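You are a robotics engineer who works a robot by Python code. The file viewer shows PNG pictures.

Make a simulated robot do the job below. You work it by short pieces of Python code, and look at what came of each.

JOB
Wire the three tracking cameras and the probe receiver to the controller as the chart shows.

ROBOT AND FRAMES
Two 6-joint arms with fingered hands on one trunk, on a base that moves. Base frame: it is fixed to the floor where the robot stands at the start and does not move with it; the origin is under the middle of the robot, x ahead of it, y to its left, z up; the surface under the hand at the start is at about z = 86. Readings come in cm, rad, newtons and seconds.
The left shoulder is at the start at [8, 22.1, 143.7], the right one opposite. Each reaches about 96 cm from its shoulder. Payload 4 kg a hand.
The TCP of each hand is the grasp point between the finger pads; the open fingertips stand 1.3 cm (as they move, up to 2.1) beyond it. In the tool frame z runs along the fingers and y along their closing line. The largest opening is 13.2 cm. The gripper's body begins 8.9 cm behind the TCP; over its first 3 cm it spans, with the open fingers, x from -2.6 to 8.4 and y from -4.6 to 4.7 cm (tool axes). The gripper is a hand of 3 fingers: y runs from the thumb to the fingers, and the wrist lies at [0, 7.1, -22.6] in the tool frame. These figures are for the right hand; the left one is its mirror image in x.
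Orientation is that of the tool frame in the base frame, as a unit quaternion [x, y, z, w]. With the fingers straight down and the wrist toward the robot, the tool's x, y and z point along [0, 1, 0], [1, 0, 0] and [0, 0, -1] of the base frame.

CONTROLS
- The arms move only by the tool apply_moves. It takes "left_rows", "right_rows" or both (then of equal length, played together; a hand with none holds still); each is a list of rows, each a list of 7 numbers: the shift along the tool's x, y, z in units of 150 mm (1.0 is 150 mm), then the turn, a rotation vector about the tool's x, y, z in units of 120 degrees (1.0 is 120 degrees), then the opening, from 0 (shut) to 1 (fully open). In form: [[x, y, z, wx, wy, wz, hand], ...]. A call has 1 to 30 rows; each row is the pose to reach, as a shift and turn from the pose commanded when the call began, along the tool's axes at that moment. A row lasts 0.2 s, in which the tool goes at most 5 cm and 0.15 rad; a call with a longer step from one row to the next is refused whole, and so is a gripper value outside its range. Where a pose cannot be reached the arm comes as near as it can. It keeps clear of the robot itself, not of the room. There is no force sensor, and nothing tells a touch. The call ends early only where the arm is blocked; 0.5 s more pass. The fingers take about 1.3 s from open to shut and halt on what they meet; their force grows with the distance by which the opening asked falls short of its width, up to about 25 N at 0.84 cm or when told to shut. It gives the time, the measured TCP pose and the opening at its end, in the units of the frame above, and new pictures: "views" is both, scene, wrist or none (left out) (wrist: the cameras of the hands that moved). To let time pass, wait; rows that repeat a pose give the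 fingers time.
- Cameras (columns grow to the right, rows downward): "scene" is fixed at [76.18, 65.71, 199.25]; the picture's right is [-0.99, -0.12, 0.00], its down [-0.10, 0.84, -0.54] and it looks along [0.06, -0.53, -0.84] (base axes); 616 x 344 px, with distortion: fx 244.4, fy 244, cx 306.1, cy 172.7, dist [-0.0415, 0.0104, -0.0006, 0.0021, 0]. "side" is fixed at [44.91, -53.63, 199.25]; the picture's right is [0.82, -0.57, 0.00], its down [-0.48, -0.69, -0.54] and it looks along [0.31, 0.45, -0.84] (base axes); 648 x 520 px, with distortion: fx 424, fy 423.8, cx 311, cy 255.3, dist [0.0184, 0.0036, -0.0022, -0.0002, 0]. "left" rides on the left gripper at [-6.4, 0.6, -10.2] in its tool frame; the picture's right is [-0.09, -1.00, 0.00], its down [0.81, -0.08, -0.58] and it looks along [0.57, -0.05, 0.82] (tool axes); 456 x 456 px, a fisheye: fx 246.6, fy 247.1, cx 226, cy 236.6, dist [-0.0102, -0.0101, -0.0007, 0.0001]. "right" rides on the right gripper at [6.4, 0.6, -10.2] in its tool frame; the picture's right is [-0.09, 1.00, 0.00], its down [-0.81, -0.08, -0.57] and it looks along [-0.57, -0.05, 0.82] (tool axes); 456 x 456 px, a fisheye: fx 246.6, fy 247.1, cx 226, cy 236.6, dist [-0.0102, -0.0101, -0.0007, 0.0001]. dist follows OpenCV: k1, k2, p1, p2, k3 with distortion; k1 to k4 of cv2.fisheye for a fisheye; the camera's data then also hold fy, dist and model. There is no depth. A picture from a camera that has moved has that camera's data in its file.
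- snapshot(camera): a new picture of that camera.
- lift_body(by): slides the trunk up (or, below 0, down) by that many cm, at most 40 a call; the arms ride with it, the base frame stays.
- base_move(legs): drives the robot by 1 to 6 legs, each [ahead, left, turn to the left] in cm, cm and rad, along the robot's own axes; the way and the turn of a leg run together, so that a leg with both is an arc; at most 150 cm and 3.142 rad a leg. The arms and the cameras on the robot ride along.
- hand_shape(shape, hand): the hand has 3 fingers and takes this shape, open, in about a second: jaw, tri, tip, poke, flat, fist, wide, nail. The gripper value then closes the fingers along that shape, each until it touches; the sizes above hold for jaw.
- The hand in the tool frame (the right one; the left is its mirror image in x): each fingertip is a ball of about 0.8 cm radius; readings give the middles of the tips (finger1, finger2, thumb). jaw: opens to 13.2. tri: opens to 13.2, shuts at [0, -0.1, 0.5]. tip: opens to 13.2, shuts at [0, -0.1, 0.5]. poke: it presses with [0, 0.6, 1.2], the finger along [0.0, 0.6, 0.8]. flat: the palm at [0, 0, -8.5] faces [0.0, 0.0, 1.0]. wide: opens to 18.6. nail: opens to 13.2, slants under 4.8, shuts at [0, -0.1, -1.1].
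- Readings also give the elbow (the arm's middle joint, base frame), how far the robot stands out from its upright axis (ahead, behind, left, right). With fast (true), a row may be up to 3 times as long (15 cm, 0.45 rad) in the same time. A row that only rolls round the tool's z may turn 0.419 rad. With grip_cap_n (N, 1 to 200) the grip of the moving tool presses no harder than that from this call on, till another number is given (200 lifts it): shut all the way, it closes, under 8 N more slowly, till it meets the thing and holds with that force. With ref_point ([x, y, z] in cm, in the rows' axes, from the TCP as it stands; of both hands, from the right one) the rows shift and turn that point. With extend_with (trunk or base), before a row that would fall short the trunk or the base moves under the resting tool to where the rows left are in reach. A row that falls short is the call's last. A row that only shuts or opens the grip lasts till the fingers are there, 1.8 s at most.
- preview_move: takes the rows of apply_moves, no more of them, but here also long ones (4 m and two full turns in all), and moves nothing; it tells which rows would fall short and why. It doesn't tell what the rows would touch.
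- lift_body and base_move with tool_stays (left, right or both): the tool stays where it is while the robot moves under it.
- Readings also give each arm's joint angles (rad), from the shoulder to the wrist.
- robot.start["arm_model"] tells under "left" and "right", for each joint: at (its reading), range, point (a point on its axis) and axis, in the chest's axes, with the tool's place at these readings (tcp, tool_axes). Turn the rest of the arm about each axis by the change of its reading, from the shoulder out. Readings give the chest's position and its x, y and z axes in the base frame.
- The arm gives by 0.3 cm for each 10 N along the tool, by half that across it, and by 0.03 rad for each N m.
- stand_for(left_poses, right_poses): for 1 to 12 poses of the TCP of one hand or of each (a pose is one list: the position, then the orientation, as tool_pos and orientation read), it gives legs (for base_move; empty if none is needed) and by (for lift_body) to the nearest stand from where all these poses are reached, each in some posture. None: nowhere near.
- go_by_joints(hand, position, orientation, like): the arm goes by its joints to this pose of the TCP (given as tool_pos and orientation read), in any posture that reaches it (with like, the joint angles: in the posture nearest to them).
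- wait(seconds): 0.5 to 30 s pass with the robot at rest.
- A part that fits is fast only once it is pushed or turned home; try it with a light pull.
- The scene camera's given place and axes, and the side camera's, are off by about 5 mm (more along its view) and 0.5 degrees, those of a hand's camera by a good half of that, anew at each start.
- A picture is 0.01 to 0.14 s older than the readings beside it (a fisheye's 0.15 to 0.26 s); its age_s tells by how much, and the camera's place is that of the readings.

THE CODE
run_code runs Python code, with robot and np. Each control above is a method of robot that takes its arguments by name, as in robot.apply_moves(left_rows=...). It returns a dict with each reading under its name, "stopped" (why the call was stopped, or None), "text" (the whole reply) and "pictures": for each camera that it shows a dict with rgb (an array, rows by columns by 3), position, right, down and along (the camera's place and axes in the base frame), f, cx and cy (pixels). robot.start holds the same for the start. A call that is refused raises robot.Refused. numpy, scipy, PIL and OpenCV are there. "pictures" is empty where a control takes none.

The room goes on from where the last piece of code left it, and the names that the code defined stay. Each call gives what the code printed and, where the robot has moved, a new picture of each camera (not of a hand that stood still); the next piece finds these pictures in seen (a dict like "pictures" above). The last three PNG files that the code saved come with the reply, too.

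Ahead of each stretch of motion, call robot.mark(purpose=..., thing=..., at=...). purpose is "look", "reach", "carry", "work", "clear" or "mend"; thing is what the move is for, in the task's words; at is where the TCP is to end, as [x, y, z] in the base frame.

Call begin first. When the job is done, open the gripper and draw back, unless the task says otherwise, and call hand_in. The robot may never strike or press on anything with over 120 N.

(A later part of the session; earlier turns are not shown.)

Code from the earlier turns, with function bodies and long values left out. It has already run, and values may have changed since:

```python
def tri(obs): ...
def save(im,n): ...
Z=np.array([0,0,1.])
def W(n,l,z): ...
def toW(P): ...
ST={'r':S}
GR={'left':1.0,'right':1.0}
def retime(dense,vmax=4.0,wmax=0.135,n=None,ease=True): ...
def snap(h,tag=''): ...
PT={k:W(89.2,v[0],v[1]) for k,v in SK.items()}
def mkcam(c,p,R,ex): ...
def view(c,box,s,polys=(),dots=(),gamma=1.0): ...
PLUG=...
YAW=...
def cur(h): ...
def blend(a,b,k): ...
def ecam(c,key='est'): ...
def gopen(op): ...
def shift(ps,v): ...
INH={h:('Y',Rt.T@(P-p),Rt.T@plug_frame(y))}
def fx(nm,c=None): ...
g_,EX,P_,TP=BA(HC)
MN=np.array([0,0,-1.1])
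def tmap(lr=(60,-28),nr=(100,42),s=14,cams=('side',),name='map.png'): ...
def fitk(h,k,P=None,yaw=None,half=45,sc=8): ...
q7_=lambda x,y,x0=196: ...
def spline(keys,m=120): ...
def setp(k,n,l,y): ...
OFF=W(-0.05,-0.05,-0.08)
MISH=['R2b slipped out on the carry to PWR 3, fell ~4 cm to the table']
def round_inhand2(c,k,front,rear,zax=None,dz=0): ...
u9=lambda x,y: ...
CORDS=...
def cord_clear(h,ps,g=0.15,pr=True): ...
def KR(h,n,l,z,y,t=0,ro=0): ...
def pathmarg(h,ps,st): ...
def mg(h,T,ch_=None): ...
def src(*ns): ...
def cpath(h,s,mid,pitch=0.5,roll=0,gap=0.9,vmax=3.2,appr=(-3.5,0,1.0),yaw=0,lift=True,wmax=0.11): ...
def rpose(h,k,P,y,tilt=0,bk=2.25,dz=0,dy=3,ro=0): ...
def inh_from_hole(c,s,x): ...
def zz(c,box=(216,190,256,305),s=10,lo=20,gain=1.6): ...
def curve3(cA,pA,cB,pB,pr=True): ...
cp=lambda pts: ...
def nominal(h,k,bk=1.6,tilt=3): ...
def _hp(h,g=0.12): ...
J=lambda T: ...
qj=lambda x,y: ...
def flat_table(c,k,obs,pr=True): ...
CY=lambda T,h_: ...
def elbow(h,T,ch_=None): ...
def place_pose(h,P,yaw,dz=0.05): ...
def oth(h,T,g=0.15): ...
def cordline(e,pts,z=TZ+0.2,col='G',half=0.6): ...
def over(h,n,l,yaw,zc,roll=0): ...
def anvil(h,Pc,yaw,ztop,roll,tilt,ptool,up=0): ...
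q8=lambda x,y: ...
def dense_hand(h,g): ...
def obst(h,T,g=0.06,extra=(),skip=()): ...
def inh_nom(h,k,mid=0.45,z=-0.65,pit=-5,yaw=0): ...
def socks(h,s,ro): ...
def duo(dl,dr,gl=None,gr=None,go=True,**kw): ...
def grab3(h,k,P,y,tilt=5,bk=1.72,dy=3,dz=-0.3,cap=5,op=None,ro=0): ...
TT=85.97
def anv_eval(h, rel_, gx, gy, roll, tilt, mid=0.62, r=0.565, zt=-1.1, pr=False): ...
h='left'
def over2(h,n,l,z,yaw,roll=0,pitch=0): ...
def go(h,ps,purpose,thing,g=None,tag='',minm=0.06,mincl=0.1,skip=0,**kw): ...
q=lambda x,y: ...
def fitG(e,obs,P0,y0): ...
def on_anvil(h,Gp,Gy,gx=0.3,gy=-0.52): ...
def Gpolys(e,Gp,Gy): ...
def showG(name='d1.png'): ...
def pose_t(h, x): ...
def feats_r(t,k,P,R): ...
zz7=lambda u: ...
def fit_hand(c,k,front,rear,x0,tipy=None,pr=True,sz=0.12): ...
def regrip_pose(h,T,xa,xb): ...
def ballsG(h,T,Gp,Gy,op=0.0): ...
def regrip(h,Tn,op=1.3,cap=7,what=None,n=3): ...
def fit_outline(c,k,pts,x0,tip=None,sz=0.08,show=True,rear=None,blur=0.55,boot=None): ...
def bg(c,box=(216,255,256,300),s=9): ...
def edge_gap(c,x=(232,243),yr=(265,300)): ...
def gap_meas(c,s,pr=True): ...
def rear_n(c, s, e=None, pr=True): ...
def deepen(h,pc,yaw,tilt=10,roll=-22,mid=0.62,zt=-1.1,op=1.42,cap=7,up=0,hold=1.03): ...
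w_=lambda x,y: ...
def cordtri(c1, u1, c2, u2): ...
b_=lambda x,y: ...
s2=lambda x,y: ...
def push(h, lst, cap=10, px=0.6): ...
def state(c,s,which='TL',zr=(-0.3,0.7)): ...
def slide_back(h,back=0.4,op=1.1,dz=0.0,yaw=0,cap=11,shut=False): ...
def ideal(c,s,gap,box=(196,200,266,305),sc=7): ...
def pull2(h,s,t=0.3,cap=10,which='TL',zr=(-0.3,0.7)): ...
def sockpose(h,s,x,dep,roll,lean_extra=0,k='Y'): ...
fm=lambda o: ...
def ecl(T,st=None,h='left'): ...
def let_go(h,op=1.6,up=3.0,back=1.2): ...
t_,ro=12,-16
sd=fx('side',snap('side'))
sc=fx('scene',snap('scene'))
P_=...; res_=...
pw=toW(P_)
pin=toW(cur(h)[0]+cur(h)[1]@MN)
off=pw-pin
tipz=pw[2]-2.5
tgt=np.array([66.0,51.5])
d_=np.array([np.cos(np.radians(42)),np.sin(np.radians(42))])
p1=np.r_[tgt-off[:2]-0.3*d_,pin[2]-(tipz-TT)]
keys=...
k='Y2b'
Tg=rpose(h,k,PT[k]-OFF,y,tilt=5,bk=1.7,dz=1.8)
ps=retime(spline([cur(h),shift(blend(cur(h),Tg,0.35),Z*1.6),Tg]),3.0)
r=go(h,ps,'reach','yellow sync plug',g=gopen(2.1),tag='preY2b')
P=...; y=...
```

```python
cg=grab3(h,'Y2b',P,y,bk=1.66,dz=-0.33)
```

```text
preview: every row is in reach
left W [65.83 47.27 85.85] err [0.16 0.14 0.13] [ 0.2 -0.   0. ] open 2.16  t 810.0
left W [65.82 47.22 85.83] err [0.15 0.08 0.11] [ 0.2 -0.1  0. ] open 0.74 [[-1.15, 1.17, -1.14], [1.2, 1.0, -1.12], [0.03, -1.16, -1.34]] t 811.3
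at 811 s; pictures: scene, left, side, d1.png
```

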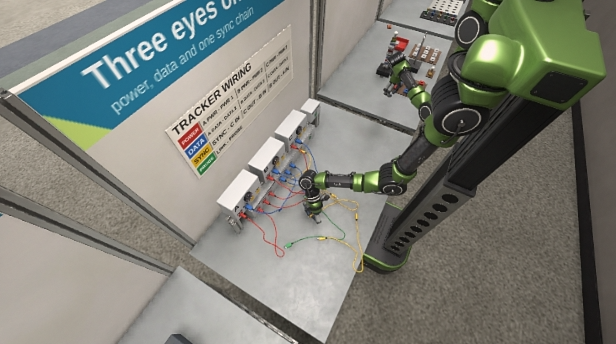

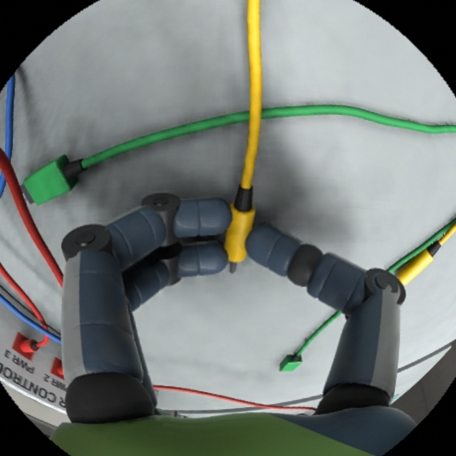

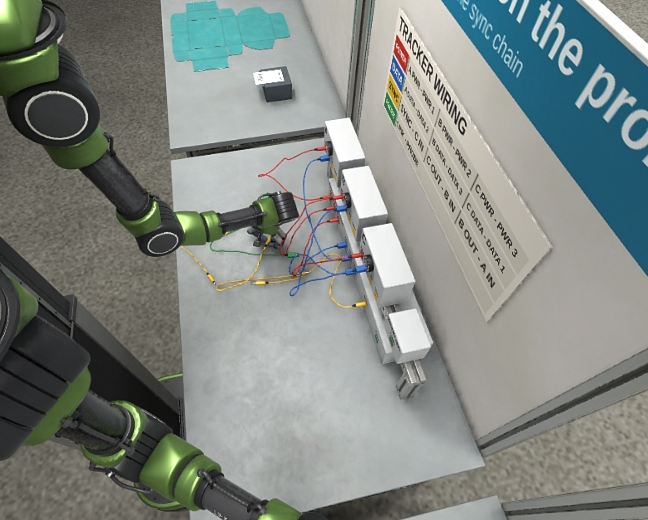

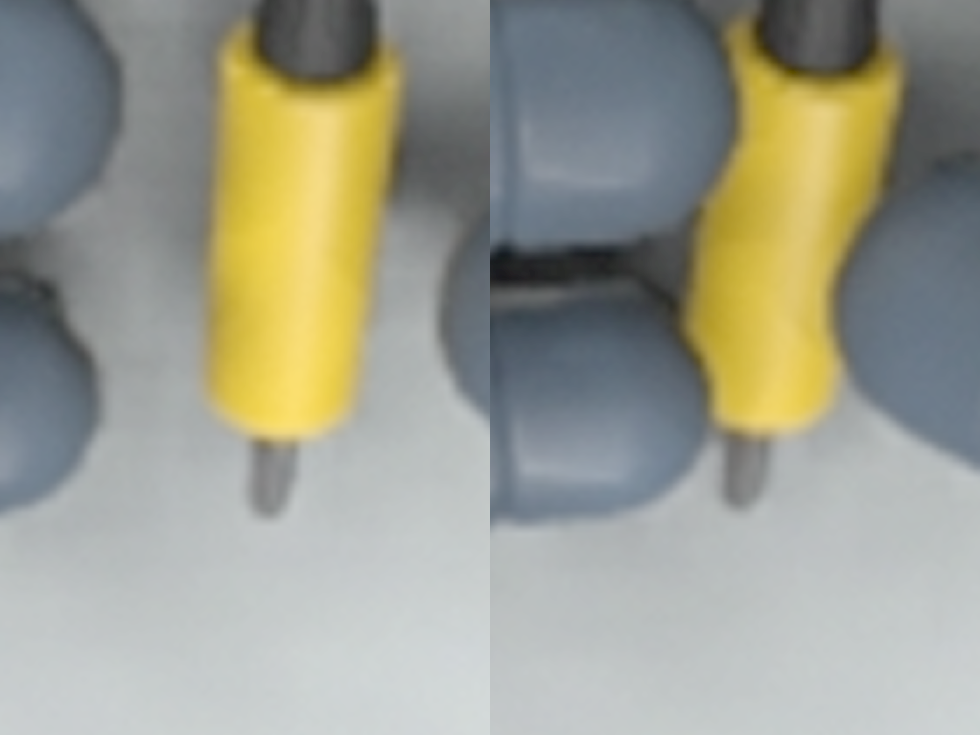

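```python
import inspect, types
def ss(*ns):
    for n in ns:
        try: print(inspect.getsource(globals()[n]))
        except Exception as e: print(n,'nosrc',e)
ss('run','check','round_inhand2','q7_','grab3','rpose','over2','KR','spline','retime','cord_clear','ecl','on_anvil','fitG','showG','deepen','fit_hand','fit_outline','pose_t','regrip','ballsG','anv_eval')
```

```text
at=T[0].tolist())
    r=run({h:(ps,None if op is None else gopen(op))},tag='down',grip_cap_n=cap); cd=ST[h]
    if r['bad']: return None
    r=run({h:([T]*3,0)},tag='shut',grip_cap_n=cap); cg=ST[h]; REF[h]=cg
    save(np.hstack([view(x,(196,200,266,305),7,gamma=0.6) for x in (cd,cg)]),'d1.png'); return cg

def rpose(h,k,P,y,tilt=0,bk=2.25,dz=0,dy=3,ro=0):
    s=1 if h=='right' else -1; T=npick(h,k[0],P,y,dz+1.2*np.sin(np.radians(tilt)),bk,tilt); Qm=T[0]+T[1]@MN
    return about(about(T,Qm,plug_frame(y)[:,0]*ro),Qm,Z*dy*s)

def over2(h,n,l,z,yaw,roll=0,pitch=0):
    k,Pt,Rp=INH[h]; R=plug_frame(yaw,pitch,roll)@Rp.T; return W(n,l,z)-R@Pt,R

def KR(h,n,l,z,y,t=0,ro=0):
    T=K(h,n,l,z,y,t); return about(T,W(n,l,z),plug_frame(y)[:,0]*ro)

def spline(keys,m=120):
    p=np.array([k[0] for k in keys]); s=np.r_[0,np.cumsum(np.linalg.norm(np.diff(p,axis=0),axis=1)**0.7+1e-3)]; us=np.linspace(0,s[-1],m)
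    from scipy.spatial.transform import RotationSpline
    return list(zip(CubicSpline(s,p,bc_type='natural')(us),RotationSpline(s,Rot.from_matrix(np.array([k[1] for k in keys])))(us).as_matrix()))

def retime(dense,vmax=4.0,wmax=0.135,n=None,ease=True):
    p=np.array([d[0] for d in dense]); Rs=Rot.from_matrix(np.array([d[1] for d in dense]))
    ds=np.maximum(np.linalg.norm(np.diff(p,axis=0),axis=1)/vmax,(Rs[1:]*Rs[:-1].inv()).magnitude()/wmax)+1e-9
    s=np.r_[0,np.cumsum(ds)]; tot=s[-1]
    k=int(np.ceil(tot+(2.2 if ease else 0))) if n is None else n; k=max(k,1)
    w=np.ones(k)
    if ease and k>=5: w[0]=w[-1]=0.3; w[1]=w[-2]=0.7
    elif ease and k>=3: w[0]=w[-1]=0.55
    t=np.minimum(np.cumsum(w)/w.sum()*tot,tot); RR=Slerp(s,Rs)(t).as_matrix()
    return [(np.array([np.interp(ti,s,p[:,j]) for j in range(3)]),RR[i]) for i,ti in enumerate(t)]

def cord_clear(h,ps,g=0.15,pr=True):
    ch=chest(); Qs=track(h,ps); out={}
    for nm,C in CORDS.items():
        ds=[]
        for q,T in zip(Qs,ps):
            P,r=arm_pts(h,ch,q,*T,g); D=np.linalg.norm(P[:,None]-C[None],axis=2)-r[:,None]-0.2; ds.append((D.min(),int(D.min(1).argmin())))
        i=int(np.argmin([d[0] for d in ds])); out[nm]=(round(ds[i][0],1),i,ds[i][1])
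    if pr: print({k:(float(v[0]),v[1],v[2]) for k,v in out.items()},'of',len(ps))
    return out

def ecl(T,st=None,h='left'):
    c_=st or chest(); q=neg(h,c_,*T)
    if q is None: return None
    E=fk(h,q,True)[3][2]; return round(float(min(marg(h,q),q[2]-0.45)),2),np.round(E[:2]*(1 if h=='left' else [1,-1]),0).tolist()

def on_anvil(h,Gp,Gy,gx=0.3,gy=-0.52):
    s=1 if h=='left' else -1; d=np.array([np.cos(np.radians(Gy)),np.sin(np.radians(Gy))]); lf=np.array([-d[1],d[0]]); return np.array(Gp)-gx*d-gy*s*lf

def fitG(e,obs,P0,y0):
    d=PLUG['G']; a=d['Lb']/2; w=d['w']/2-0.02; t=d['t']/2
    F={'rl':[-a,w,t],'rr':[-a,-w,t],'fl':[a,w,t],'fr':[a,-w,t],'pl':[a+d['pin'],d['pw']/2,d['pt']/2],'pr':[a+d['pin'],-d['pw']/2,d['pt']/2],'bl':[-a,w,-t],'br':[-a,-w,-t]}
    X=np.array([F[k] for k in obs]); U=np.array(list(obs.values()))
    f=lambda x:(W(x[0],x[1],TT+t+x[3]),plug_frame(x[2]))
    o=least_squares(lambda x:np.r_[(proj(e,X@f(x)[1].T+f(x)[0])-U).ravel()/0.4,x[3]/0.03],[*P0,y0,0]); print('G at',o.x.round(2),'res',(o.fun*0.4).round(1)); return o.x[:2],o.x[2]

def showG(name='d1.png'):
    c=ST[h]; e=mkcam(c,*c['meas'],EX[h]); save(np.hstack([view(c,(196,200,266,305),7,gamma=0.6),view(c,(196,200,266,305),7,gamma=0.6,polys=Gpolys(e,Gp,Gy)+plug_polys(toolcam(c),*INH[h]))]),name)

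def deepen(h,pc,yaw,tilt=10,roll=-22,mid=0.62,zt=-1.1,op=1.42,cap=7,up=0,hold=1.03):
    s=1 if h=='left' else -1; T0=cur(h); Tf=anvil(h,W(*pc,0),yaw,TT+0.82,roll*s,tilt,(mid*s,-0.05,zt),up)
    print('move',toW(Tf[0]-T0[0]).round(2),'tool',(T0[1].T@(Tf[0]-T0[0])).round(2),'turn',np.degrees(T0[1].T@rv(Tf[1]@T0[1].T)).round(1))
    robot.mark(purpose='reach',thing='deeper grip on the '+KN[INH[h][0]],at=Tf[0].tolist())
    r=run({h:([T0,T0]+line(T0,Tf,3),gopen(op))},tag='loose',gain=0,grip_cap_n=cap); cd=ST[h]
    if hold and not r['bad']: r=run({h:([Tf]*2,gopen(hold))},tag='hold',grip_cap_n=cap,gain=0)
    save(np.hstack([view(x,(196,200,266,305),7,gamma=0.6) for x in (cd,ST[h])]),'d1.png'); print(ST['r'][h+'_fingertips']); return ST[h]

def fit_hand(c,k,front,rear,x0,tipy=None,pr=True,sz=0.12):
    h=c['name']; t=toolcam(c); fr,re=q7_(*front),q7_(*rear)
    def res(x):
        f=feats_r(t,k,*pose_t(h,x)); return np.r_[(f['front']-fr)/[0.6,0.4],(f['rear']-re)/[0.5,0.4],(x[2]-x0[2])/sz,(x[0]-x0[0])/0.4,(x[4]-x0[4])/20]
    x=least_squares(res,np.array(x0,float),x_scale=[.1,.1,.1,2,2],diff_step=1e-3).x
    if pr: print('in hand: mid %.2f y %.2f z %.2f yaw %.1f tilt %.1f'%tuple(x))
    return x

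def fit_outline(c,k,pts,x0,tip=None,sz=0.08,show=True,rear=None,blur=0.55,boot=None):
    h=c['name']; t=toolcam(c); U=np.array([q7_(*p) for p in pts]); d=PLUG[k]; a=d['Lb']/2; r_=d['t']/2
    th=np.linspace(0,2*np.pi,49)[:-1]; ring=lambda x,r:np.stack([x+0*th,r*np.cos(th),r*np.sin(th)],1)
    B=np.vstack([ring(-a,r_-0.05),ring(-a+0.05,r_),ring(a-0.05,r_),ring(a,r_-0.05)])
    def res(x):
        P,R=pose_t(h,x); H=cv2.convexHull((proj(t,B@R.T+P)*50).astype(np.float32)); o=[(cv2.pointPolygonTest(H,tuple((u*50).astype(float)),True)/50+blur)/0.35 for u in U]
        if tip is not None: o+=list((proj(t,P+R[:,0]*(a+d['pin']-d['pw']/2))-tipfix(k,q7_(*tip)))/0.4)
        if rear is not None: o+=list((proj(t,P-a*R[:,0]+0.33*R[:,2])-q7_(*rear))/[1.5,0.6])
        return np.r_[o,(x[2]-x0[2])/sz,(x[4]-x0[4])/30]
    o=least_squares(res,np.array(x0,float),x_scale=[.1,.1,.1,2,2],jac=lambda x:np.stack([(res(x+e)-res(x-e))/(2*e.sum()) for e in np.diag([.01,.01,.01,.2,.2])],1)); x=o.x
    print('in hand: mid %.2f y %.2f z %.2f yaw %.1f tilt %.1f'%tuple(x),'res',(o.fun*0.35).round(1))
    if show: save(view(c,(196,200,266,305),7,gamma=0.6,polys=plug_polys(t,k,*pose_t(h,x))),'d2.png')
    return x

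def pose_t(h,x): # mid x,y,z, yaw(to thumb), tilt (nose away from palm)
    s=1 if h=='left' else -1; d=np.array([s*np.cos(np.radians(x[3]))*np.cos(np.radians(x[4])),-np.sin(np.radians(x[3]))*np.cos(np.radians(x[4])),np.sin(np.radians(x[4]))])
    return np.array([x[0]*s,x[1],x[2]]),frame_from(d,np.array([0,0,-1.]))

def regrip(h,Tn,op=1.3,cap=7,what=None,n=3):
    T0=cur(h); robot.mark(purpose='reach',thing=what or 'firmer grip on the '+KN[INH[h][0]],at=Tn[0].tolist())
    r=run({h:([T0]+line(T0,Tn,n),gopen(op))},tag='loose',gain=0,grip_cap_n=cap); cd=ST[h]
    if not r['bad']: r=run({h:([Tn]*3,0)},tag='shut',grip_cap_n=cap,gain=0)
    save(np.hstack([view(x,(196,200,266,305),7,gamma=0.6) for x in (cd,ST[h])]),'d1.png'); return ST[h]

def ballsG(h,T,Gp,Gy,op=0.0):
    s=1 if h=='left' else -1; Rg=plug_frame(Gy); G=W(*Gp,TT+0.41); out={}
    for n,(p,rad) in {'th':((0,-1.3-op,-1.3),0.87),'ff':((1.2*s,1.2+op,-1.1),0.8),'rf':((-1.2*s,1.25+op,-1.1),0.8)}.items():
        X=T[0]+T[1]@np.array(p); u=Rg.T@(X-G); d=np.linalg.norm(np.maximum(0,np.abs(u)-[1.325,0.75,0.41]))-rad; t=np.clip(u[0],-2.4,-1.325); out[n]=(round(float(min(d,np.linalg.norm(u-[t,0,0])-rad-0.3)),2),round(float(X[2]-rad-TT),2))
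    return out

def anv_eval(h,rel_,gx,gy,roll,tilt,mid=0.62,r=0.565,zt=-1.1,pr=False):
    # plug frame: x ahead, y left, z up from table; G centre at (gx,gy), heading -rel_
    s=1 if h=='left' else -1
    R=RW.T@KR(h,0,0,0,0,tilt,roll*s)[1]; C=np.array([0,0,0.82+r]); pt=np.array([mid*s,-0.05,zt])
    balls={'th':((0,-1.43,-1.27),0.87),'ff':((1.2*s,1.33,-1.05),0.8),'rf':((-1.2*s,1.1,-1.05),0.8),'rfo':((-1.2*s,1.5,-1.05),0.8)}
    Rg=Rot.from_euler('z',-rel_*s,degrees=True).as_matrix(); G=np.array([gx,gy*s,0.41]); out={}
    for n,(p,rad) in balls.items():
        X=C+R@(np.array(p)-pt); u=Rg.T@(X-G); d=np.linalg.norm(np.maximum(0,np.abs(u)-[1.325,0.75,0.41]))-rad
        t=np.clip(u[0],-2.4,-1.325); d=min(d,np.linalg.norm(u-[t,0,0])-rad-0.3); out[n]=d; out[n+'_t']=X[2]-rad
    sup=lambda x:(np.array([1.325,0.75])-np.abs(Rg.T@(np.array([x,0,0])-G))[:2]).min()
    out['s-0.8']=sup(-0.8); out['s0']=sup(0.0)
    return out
at 811 s; pictures: none, as the robot has not moved
```

```python
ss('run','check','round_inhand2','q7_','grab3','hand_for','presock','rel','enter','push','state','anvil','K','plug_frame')
print(PLUG['Y'],PLUG['G'], {k:toW(v).round(1).tolist() for k,v in PT.items()}, YAW)
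print(CORDS.keys())
save(view(cg,(196,200,266,305),7,gamma=0.6),'a.png')
```

```text
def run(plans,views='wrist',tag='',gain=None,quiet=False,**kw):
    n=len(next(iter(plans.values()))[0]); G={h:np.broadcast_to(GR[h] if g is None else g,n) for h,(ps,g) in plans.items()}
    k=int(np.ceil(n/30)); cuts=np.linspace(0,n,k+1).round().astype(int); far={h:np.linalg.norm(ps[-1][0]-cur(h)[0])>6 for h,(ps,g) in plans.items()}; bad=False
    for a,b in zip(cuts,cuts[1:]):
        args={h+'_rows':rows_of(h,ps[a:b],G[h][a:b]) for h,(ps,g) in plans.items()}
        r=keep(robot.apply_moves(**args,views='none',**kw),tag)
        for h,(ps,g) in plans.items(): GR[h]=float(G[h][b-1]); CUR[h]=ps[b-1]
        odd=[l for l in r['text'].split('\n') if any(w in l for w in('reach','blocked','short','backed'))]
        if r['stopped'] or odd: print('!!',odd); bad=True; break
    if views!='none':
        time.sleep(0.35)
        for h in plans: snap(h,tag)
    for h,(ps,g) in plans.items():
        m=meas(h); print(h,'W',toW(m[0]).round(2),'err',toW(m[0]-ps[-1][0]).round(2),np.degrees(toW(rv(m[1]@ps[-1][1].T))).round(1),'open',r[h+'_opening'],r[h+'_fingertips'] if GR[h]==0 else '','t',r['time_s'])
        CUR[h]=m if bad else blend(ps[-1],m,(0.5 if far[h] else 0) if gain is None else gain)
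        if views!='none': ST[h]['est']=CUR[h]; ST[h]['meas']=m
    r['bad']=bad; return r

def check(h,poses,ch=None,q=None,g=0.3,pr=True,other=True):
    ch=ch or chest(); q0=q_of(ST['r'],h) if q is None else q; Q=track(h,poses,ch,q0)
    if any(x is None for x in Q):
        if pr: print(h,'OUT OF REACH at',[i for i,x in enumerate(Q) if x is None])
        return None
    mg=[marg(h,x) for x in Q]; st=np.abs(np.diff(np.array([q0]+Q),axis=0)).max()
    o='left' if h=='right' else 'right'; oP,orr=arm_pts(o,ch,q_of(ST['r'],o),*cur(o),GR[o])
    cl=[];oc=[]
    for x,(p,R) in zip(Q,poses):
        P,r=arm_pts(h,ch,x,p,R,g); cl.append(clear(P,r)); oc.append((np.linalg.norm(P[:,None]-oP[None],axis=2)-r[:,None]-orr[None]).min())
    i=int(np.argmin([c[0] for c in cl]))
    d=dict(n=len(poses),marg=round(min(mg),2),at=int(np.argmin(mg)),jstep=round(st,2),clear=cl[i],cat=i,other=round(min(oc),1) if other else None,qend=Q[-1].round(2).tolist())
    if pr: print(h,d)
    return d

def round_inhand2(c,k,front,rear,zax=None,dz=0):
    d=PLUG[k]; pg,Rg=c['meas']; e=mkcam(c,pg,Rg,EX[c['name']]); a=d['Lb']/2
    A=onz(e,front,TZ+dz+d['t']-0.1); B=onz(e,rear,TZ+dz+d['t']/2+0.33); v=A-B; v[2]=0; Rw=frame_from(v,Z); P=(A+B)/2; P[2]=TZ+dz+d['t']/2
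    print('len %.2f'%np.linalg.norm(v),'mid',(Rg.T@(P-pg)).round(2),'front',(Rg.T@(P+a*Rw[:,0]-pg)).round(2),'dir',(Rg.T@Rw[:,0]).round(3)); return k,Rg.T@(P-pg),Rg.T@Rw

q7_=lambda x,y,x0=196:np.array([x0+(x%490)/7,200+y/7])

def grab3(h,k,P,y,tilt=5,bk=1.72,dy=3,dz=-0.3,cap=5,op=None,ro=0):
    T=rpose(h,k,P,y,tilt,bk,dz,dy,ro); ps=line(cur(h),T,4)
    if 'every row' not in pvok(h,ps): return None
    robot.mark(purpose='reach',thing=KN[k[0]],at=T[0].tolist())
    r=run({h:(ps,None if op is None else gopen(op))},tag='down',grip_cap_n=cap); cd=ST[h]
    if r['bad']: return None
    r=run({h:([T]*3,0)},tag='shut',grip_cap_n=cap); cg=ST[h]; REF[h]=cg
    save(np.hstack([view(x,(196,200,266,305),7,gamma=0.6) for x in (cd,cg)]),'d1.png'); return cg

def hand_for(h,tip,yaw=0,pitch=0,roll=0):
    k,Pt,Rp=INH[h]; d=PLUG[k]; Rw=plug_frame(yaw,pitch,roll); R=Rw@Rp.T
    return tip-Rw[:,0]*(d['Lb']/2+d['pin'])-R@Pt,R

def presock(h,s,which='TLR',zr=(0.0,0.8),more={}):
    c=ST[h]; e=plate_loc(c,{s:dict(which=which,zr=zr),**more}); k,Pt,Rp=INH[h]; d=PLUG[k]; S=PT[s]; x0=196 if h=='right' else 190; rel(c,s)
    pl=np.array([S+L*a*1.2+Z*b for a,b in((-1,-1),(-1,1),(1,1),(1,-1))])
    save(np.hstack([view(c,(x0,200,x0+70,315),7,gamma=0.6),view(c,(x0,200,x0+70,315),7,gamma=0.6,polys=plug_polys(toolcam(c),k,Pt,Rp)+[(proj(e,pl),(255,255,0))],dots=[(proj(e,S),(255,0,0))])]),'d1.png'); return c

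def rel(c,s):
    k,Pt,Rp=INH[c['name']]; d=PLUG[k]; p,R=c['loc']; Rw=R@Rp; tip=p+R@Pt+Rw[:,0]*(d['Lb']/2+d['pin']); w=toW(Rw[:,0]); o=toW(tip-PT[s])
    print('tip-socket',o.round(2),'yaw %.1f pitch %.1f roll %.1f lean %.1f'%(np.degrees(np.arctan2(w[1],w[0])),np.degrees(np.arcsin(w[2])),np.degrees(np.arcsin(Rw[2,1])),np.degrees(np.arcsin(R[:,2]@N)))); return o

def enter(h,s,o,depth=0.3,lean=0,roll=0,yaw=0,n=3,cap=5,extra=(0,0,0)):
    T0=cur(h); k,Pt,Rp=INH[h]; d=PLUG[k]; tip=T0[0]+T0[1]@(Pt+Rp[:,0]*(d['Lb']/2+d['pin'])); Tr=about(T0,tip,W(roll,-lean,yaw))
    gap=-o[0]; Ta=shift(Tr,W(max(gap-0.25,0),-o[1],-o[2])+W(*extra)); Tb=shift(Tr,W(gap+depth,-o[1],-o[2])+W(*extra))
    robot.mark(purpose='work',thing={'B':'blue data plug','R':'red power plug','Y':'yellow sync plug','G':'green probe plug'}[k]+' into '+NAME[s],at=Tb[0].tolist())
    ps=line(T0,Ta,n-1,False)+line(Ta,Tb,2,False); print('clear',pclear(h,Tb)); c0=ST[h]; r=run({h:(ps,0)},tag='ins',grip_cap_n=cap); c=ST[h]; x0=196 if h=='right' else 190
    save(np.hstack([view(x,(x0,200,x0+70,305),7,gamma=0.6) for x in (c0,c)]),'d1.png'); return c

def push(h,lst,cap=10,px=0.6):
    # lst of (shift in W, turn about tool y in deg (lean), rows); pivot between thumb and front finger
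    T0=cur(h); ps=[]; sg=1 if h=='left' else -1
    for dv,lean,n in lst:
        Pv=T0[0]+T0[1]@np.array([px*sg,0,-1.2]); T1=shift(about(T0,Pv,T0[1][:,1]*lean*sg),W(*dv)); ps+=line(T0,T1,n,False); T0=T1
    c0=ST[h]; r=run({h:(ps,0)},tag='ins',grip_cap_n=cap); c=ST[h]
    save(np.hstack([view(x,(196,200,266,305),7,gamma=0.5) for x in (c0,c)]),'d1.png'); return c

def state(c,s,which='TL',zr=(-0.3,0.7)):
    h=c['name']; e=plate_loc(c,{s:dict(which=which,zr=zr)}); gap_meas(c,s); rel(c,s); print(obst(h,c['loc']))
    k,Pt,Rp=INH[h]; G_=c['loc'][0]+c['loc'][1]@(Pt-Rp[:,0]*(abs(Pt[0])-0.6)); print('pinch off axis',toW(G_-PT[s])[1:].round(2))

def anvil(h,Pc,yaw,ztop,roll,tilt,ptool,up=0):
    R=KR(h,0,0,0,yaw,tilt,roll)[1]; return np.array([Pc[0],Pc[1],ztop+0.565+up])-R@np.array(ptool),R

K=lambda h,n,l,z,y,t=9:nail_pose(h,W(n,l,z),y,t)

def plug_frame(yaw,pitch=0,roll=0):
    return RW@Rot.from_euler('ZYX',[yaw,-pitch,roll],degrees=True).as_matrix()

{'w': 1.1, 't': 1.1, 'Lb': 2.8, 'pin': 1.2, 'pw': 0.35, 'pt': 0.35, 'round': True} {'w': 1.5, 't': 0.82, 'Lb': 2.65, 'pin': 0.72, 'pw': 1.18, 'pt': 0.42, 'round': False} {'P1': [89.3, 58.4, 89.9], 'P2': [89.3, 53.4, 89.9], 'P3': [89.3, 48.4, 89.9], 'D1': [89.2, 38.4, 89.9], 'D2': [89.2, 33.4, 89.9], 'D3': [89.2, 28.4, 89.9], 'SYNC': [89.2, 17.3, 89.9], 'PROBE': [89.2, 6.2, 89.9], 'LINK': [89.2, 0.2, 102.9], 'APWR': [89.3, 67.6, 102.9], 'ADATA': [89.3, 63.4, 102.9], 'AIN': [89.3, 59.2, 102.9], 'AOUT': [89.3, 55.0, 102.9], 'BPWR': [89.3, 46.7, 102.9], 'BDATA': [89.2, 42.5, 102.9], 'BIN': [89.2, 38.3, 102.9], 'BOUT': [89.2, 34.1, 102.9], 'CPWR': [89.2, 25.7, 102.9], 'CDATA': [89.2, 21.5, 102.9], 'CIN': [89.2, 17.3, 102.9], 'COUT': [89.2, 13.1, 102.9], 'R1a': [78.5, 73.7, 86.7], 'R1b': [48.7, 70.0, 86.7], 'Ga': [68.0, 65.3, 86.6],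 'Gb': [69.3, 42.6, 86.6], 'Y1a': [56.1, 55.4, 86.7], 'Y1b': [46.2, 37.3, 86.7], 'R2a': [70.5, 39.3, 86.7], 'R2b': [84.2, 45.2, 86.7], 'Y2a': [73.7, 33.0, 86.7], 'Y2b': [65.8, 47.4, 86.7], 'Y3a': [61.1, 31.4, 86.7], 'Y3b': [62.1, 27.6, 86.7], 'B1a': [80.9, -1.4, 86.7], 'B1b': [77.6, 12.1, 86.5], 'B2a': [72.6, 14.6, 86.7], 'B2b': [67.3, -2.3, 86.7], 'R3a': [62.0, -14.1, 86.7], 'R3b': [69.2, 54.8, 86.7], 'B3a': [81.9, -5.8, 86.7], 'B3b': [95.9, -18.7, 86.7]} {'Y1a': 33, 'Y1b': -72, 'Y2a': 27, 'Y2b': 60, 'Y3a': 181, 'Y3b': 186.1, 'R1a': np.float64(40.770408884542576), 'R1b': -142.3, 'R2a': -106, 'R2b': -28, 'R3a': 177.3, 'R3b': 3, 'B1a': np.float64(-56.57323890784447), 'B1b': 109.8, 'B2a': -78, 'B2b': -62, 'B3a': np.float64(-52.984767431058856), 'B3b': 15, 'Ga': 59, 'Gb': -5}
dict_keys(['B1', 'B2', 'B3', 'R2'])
at 811 s; pictures: a.png
```

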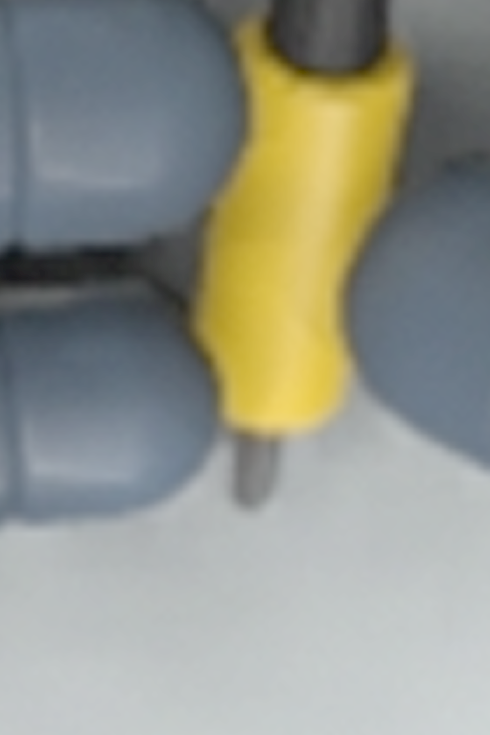

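```python
h='left'
INH[h]=round_inhand2(cg,'Y',q7_(765,436),q7_(818,85),dz=-0.17)
print(toW(cur(h)[0]), GR)
tmap(lr=(80,-10),nr=(95,36),s=12,cams=('side',),name='map.png')
c=snap('scene'); save(view(c,(150,60,520,300),3),'a.png')
c=snap('side'); save(view(c,(100,60,600,440),2),'b.png')
```

```text
len 2.84 mid [-0.07 -0.17 -0.7 ] front [ 1.32 -0.18 -0.57] dir [ 0.996 -0.004  0.091]
[65.67139308 47.13710776 85.71913314] {'left': 0.0, 'right': 0.18740740740740738}
at 811 s; pictures: map.png, a.png, b.png
```

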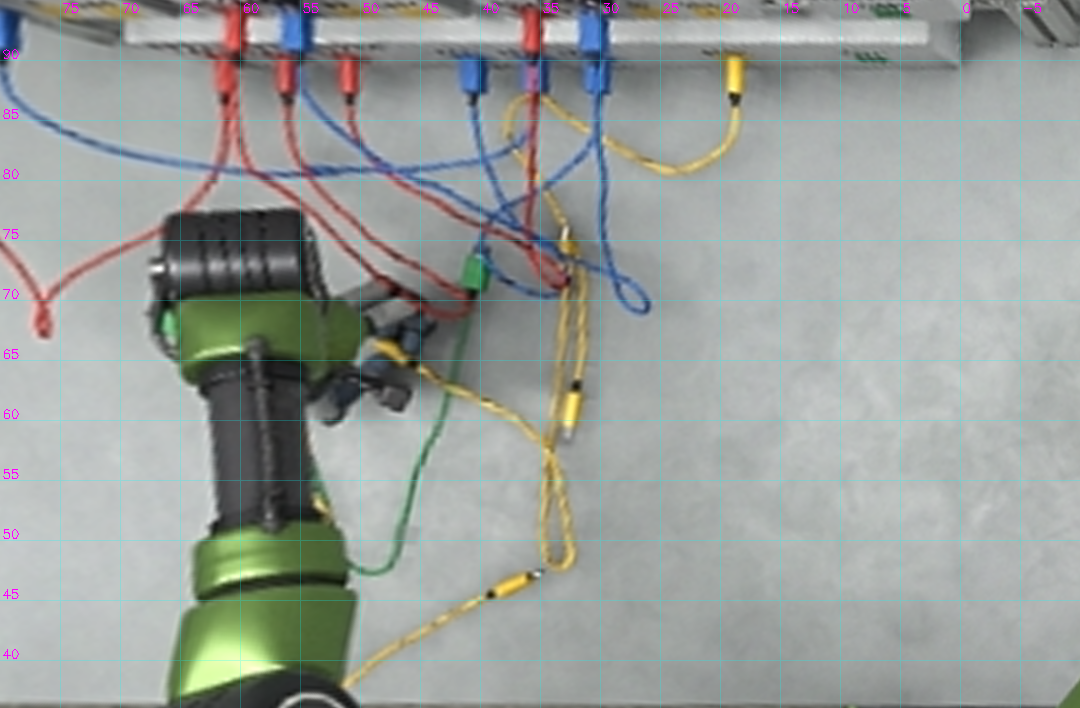

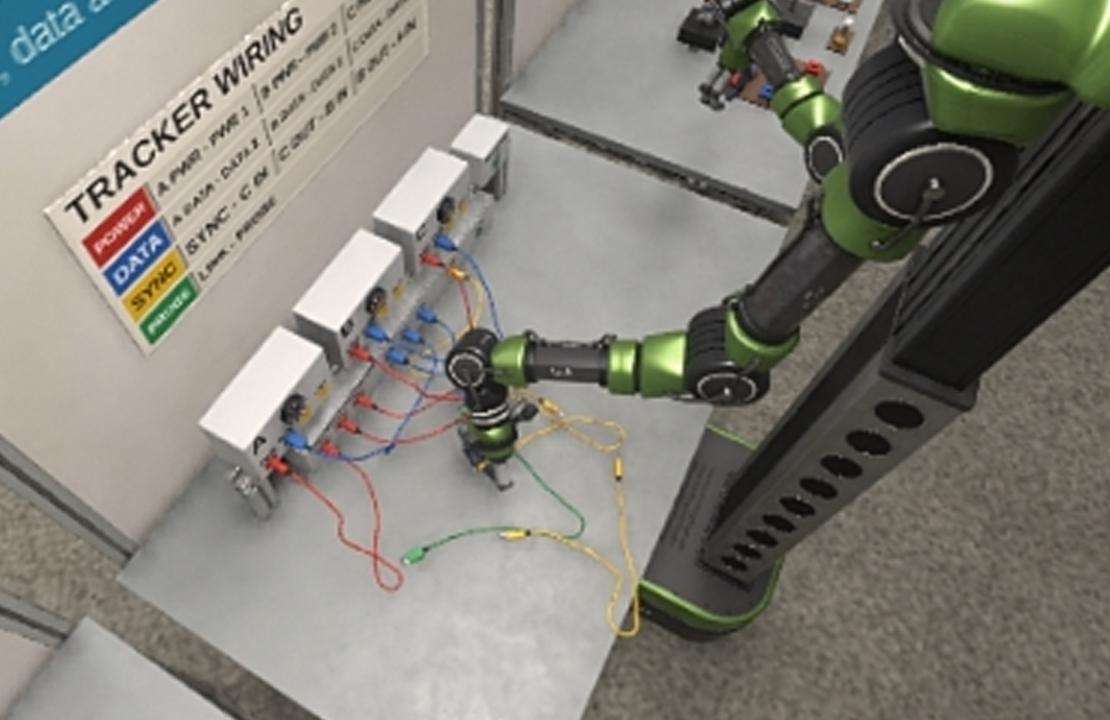

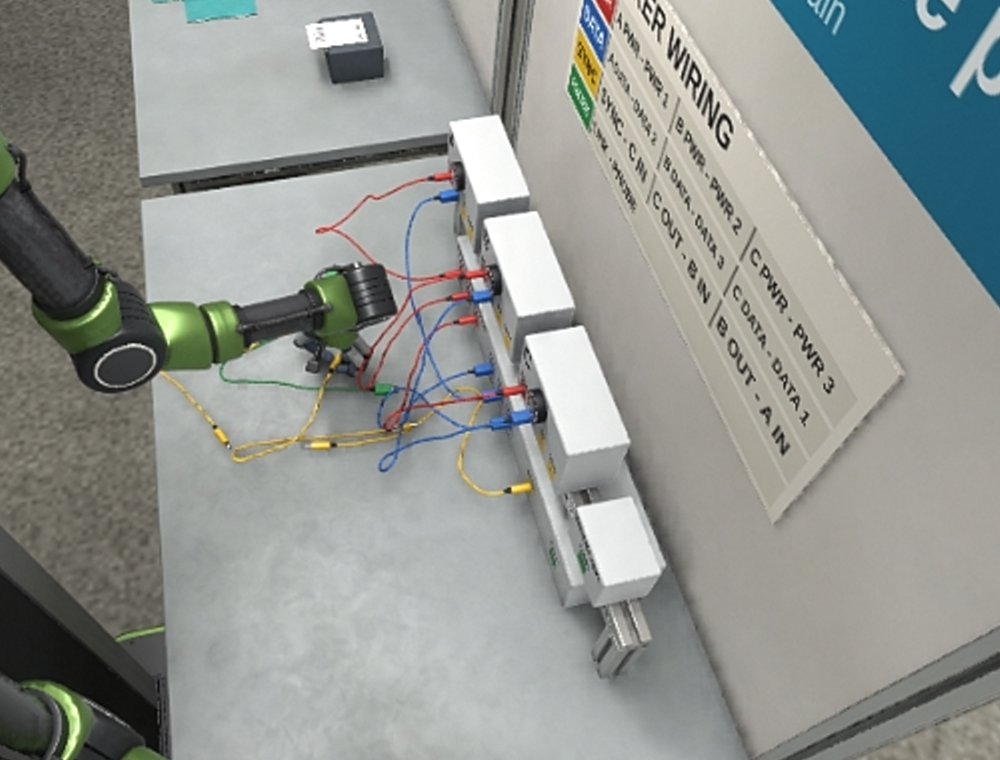

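```python
T0=cur(h)
lift=[shift(T0,Z*d) for d in (0.25,0.7,1.4)]
Gp=np.array([68,65.5]); Gy=58
d_=np.array([np.cos(np.radians(Gy)),np.sin(np.radians(Gy))])
pe=Gp-6*d_
Te=over2(h,*pe,89,Gy,-22)
Tm=over2(h,64.6,53,89.2,60,-10)
ps=lift+retime(spline([lift[-1],Tm,Te]),vmax=2.2,wmax=0.08)
print(len(ps)); cord_clear(h,ps); print(ecl(Te))
r=go(h,ps,'carry','yellow sync plug',tag='toanvil',skip=3,grip_cap_n=5)
c=ST[h]; save(view(c,(176,190,296,340),7,gamma=0.6),'a.png')
```

```text
12
{'B1': (7.9, 0, 35), 'B2': (8.7, 0, 20), 'B3': (8.9, 0, 3), 'R2': (7.0, 0, 3)} of 12
(0.57, [12.0, 27.0])
left {'n': 9, 'marg': np.float64(0.23), 'at': 0, 'jstep': np.float64(0.09), 'clear': (1.3, 8, 6), 'cat': 0, 'other': np.float64(31.5), 'qend': [0.82, 0.07, 1.37, -0.33, -1.44, -1.28]}
preview: every row is in reach
left W [65.35 60.42 88.4 ] err [ 0.1   0.11 -0.03] [-0.1  0.  -0.2] open 0.66 [[-1.15, 1.17, -1.14], [1.2, 1.0, -1.12], [0.03, -1.16, -1.34]] t 814.2
at 814 s; pictures: scene, left, side, a.png
```

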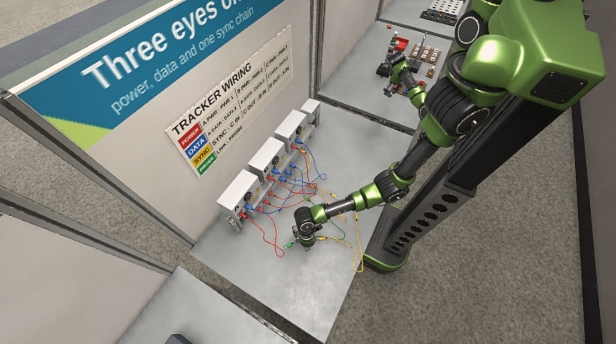

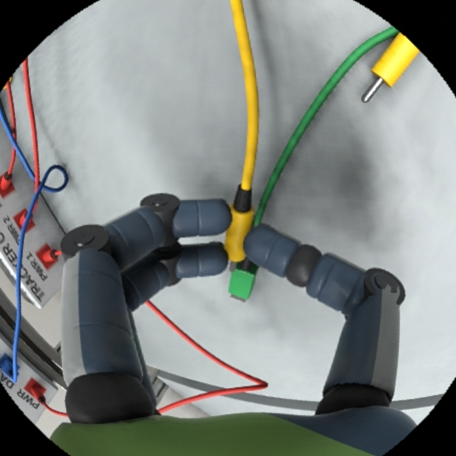

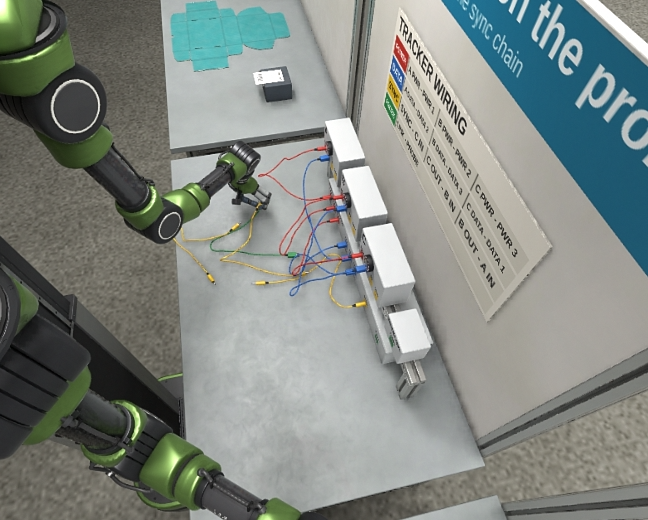

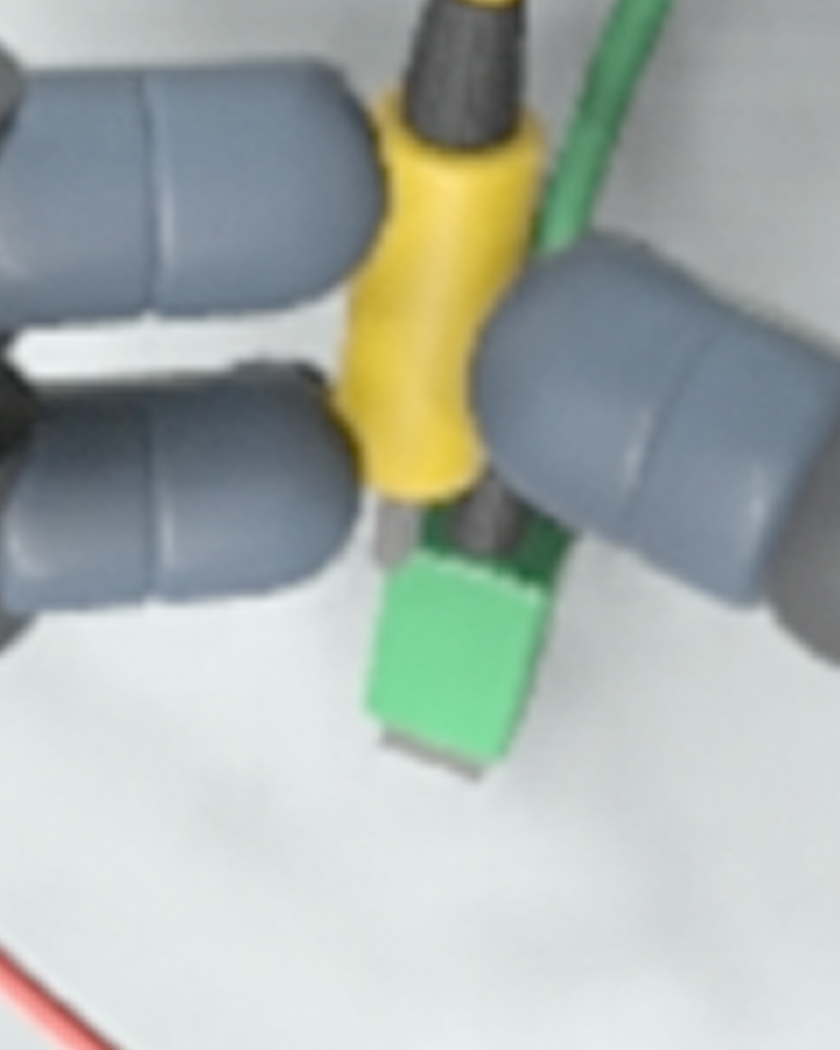

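```python
q=lambda x,y:np.array([176+x/7,190+y/7])
c=ST[h]; e=mkcam(c,*c['meas'],EX[h])
Gp,Gy=fitG(e,{'rl':q(546,595),'fl':q(503,762),'fr':q(365,710),'pl':q(480,780),'pr':q(378,742),'bl':q(577,538)},(68,65.5),58)
w2=lambda x,y:((x-140),(y-70))
x=fit_outline(c,'Y',[w2(545,140),w2(535,220),w2(345,330),w2(341,380),w2(420,500),w2(460,490),w2(382,100)],[-0.07,-0.17,-0.7,0,5],tip=w2(395,570),rear=w2(460,155))
xh=x; INH[h]=('Y',*pose_t(h,x))
```

```text
G at [68.03 65.72 56.51  0.01] res [ 0.3  0.3 -0.6 -0.2  0.5  0.   0.2 -0.   0.2 -0.2 -0.5  0.   0.2]
in hand: mid 0.05 y -0.17 z -0.46 yaw 0.6 tilt 5.5 res [ 0.5  0.   0.3  0.4  0.5  0.6  0.5  0.3 -0.5  0.   0.1  1.1  0. ]
at 814 s; pictures: d2.png
```

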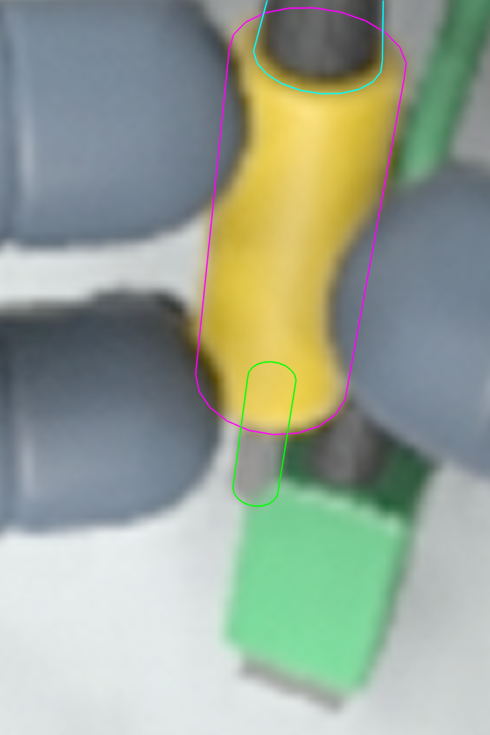

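```python
x=fit_outline(c,'Y',[w2(545,140),w2(535,220),w2(345,330),w2(341,380),w2(420,500),w2(460,490),w2(382,100)],[-0.07,-0.17,-0.66,0,5],tip=w2(395,570),rear=w2(460,155),sz=0.02,blur=0.2)
xh=x; INH[h]=('Y',*pose_t(h,x))
pc_=on_anvil(h,Gp,Gy,0.15,-0.5); print(pc_)
Ts=over2(h,*pc_,TT+0.82+0.55,Gy,-22)
print(ballsG(h,Ts,Gp,Gy), toW(Ts[0]), ecl(Ts))
for tilt,mid,zt in((15,0.8,-1.0),(18,0.8,-1.0),(20,0.8,-1.0),(15,0.7,-1.0)):
    Tf=anvil(h,W(*pc_,0),Gy,TT+0.82,-22,tilt,(mid,-0.05,zt)); print(tilt,mid,ballsG(h,Tf,Gp,Gy),ballsG(h,Tf,Gp,Gy,0.15),ecl(Tf))
```

```text
in hand: mid -0.07 y -0.14 z -0.65 yaw 0.6 tilt 6.5 res [ 0.5 -0.1  0.2  0.4  0.5  0.6  0.5  0.2 -0.5  0.   0.2  0.2  0. ]
[67.53076229 65.87472192]
{'th': (0.42, 0.68), 'ff': (0.81, 1.63), 'rf': (0.57, 1.39)} [67.92128153 65.79169636 86.80709286] (0.65, [16.0, 31.0])
15 0.8 {'th': (0.09, 0.12), 'ff': (0.42, 1.24), 'rf': (0.23, 0.68)} {'th': (0.22, 0.07), 'ff': (0.47, 1.29), 'rf': (0.29, 0.74)} (0.75, [13.0, 28.0])
18 0.8 {'th': (0.06, 0.08), 'ff': (0.44, 1.26), 'rf': (0.16, 0.59)} {'th': (0.2, 0.03), 'ff': (0.49, 1.31), 'rf': (0.22, 0.64)} (0.78, [13.0, 28.0])
20 0.8 {'th': (0.05, 0.05), 'ff': (0.45, 1.27), 'rf': (0.11, 0.52)} {'th': (0.18, -0.0), 'ff': (0.5, 1.32), 'rf': (0.18, 0.58)} (0.79, [12.0, 27.0])
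15 0.7 {'th': (0.1, 0.15), 'ff': (0.44, 1.26), 'rf': (0.18, 0.71)} {'th': (0.23, 0.09), 'ff': (0.5, 1.32), 'rf': (0.24, 0.76)} (0.75, [14.0, 29.0])
at 814 s; pictures: d2.png
```

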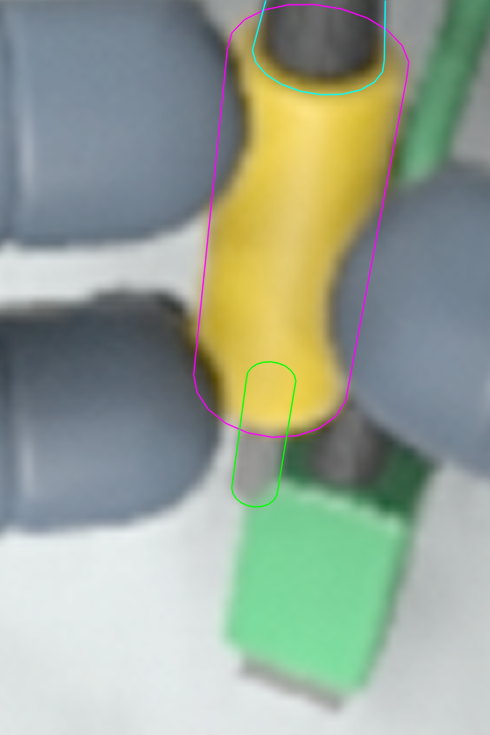

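```python
T0=cur(h)
Ta=shift(Ts,Z*0.9+W(*(-0.8*d_),0))
ps=retime(spline([T0,Ta,Ts]),vmax=1.5,wmax=0.08)
r=go(h,ps,'carry','yellow sync plug',tag='onanvil',mincl=-0.5,grip_cap_n=5)
showG()
```

```text
left {'n': 7, 'marg': np.float64(0.58), 'at': 0, 'jstep': np.float64(0.06), 'clear': (0.4, 8, 12), 'cat': 6, 'other': np.float64(35.2), 'qend': [0.86, 0.24, 1.1, -0.34, -1.3, -1.3]}
preview: every row is in reach
left W [67.96 65.8  86.91] err [0.04 0.   0.1 ] [-0.1 -0.2  0.1] open 0.65 [[-1.15, 1.17, -1.14], [1.2, 1.0, -1.12], [0.03, -1.16, -1.34]] t 816.0
at 816 s; pictures: scene, left, side, d1.png
```

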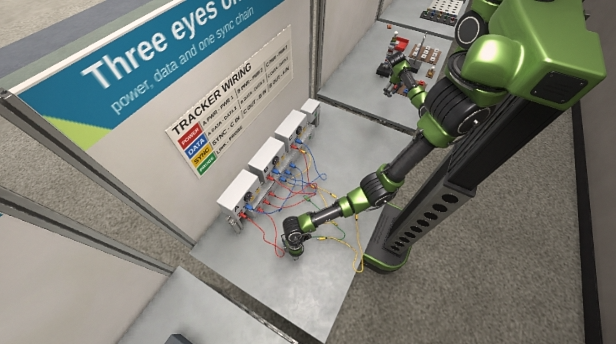

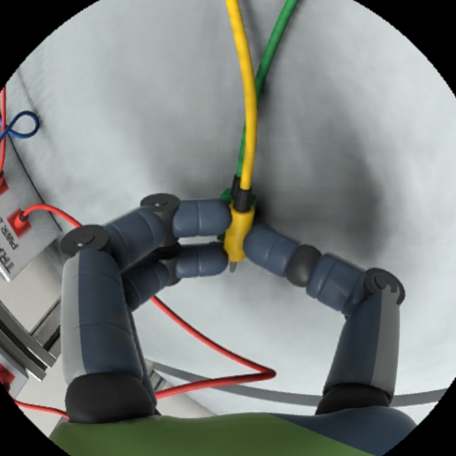

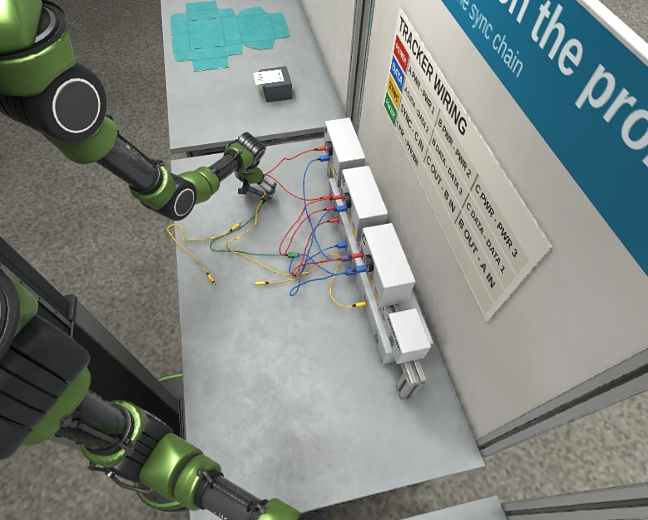

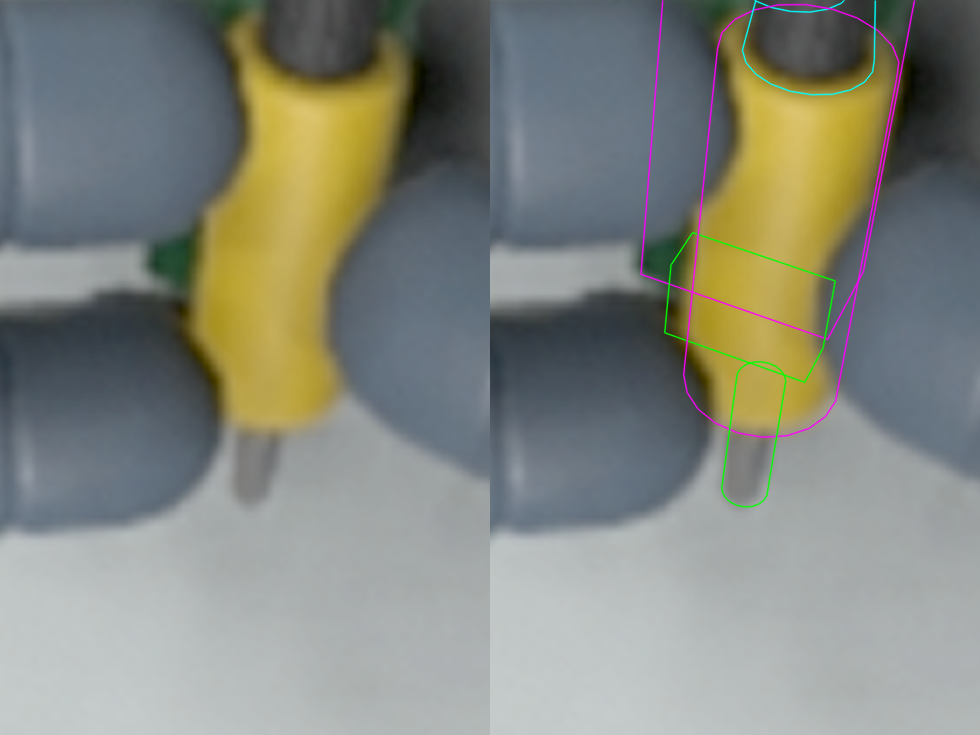

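```python
c=deepen(h,pc_,Gy,tilt=17,mid=0.8,zt=-1.0,op=1.36,hold=0.98)
print(ballsG(h,c['meas'],Gp,Gy))
```

```text
move [-0.26 -0.59 -0.59] tool [-0.7  -0.12  0.51] turn [ 0.2 10.4 -0.5]
left W [67.73 65.34 86.53] err [0.05 0.13 0.26] [ 0.1 -0.  -0.1] open 1.49  t 818.4
left W [67.77 65.33 86.42] err [0.09 0.12 0.15] [ 0.1  0.1 -0.1] open 1.23  t 819.7
[[-1.22, 1.44, -1.26], [1.2, 1.2, -1.23], [0.05, -1.23, -1.4]]
{'th': (0.1, 0.25), 'ff': (0.58, 1.4), 'rf': (0.18, 0.77)}
at 820 s; pictures: scene, left, side, d1.png
```

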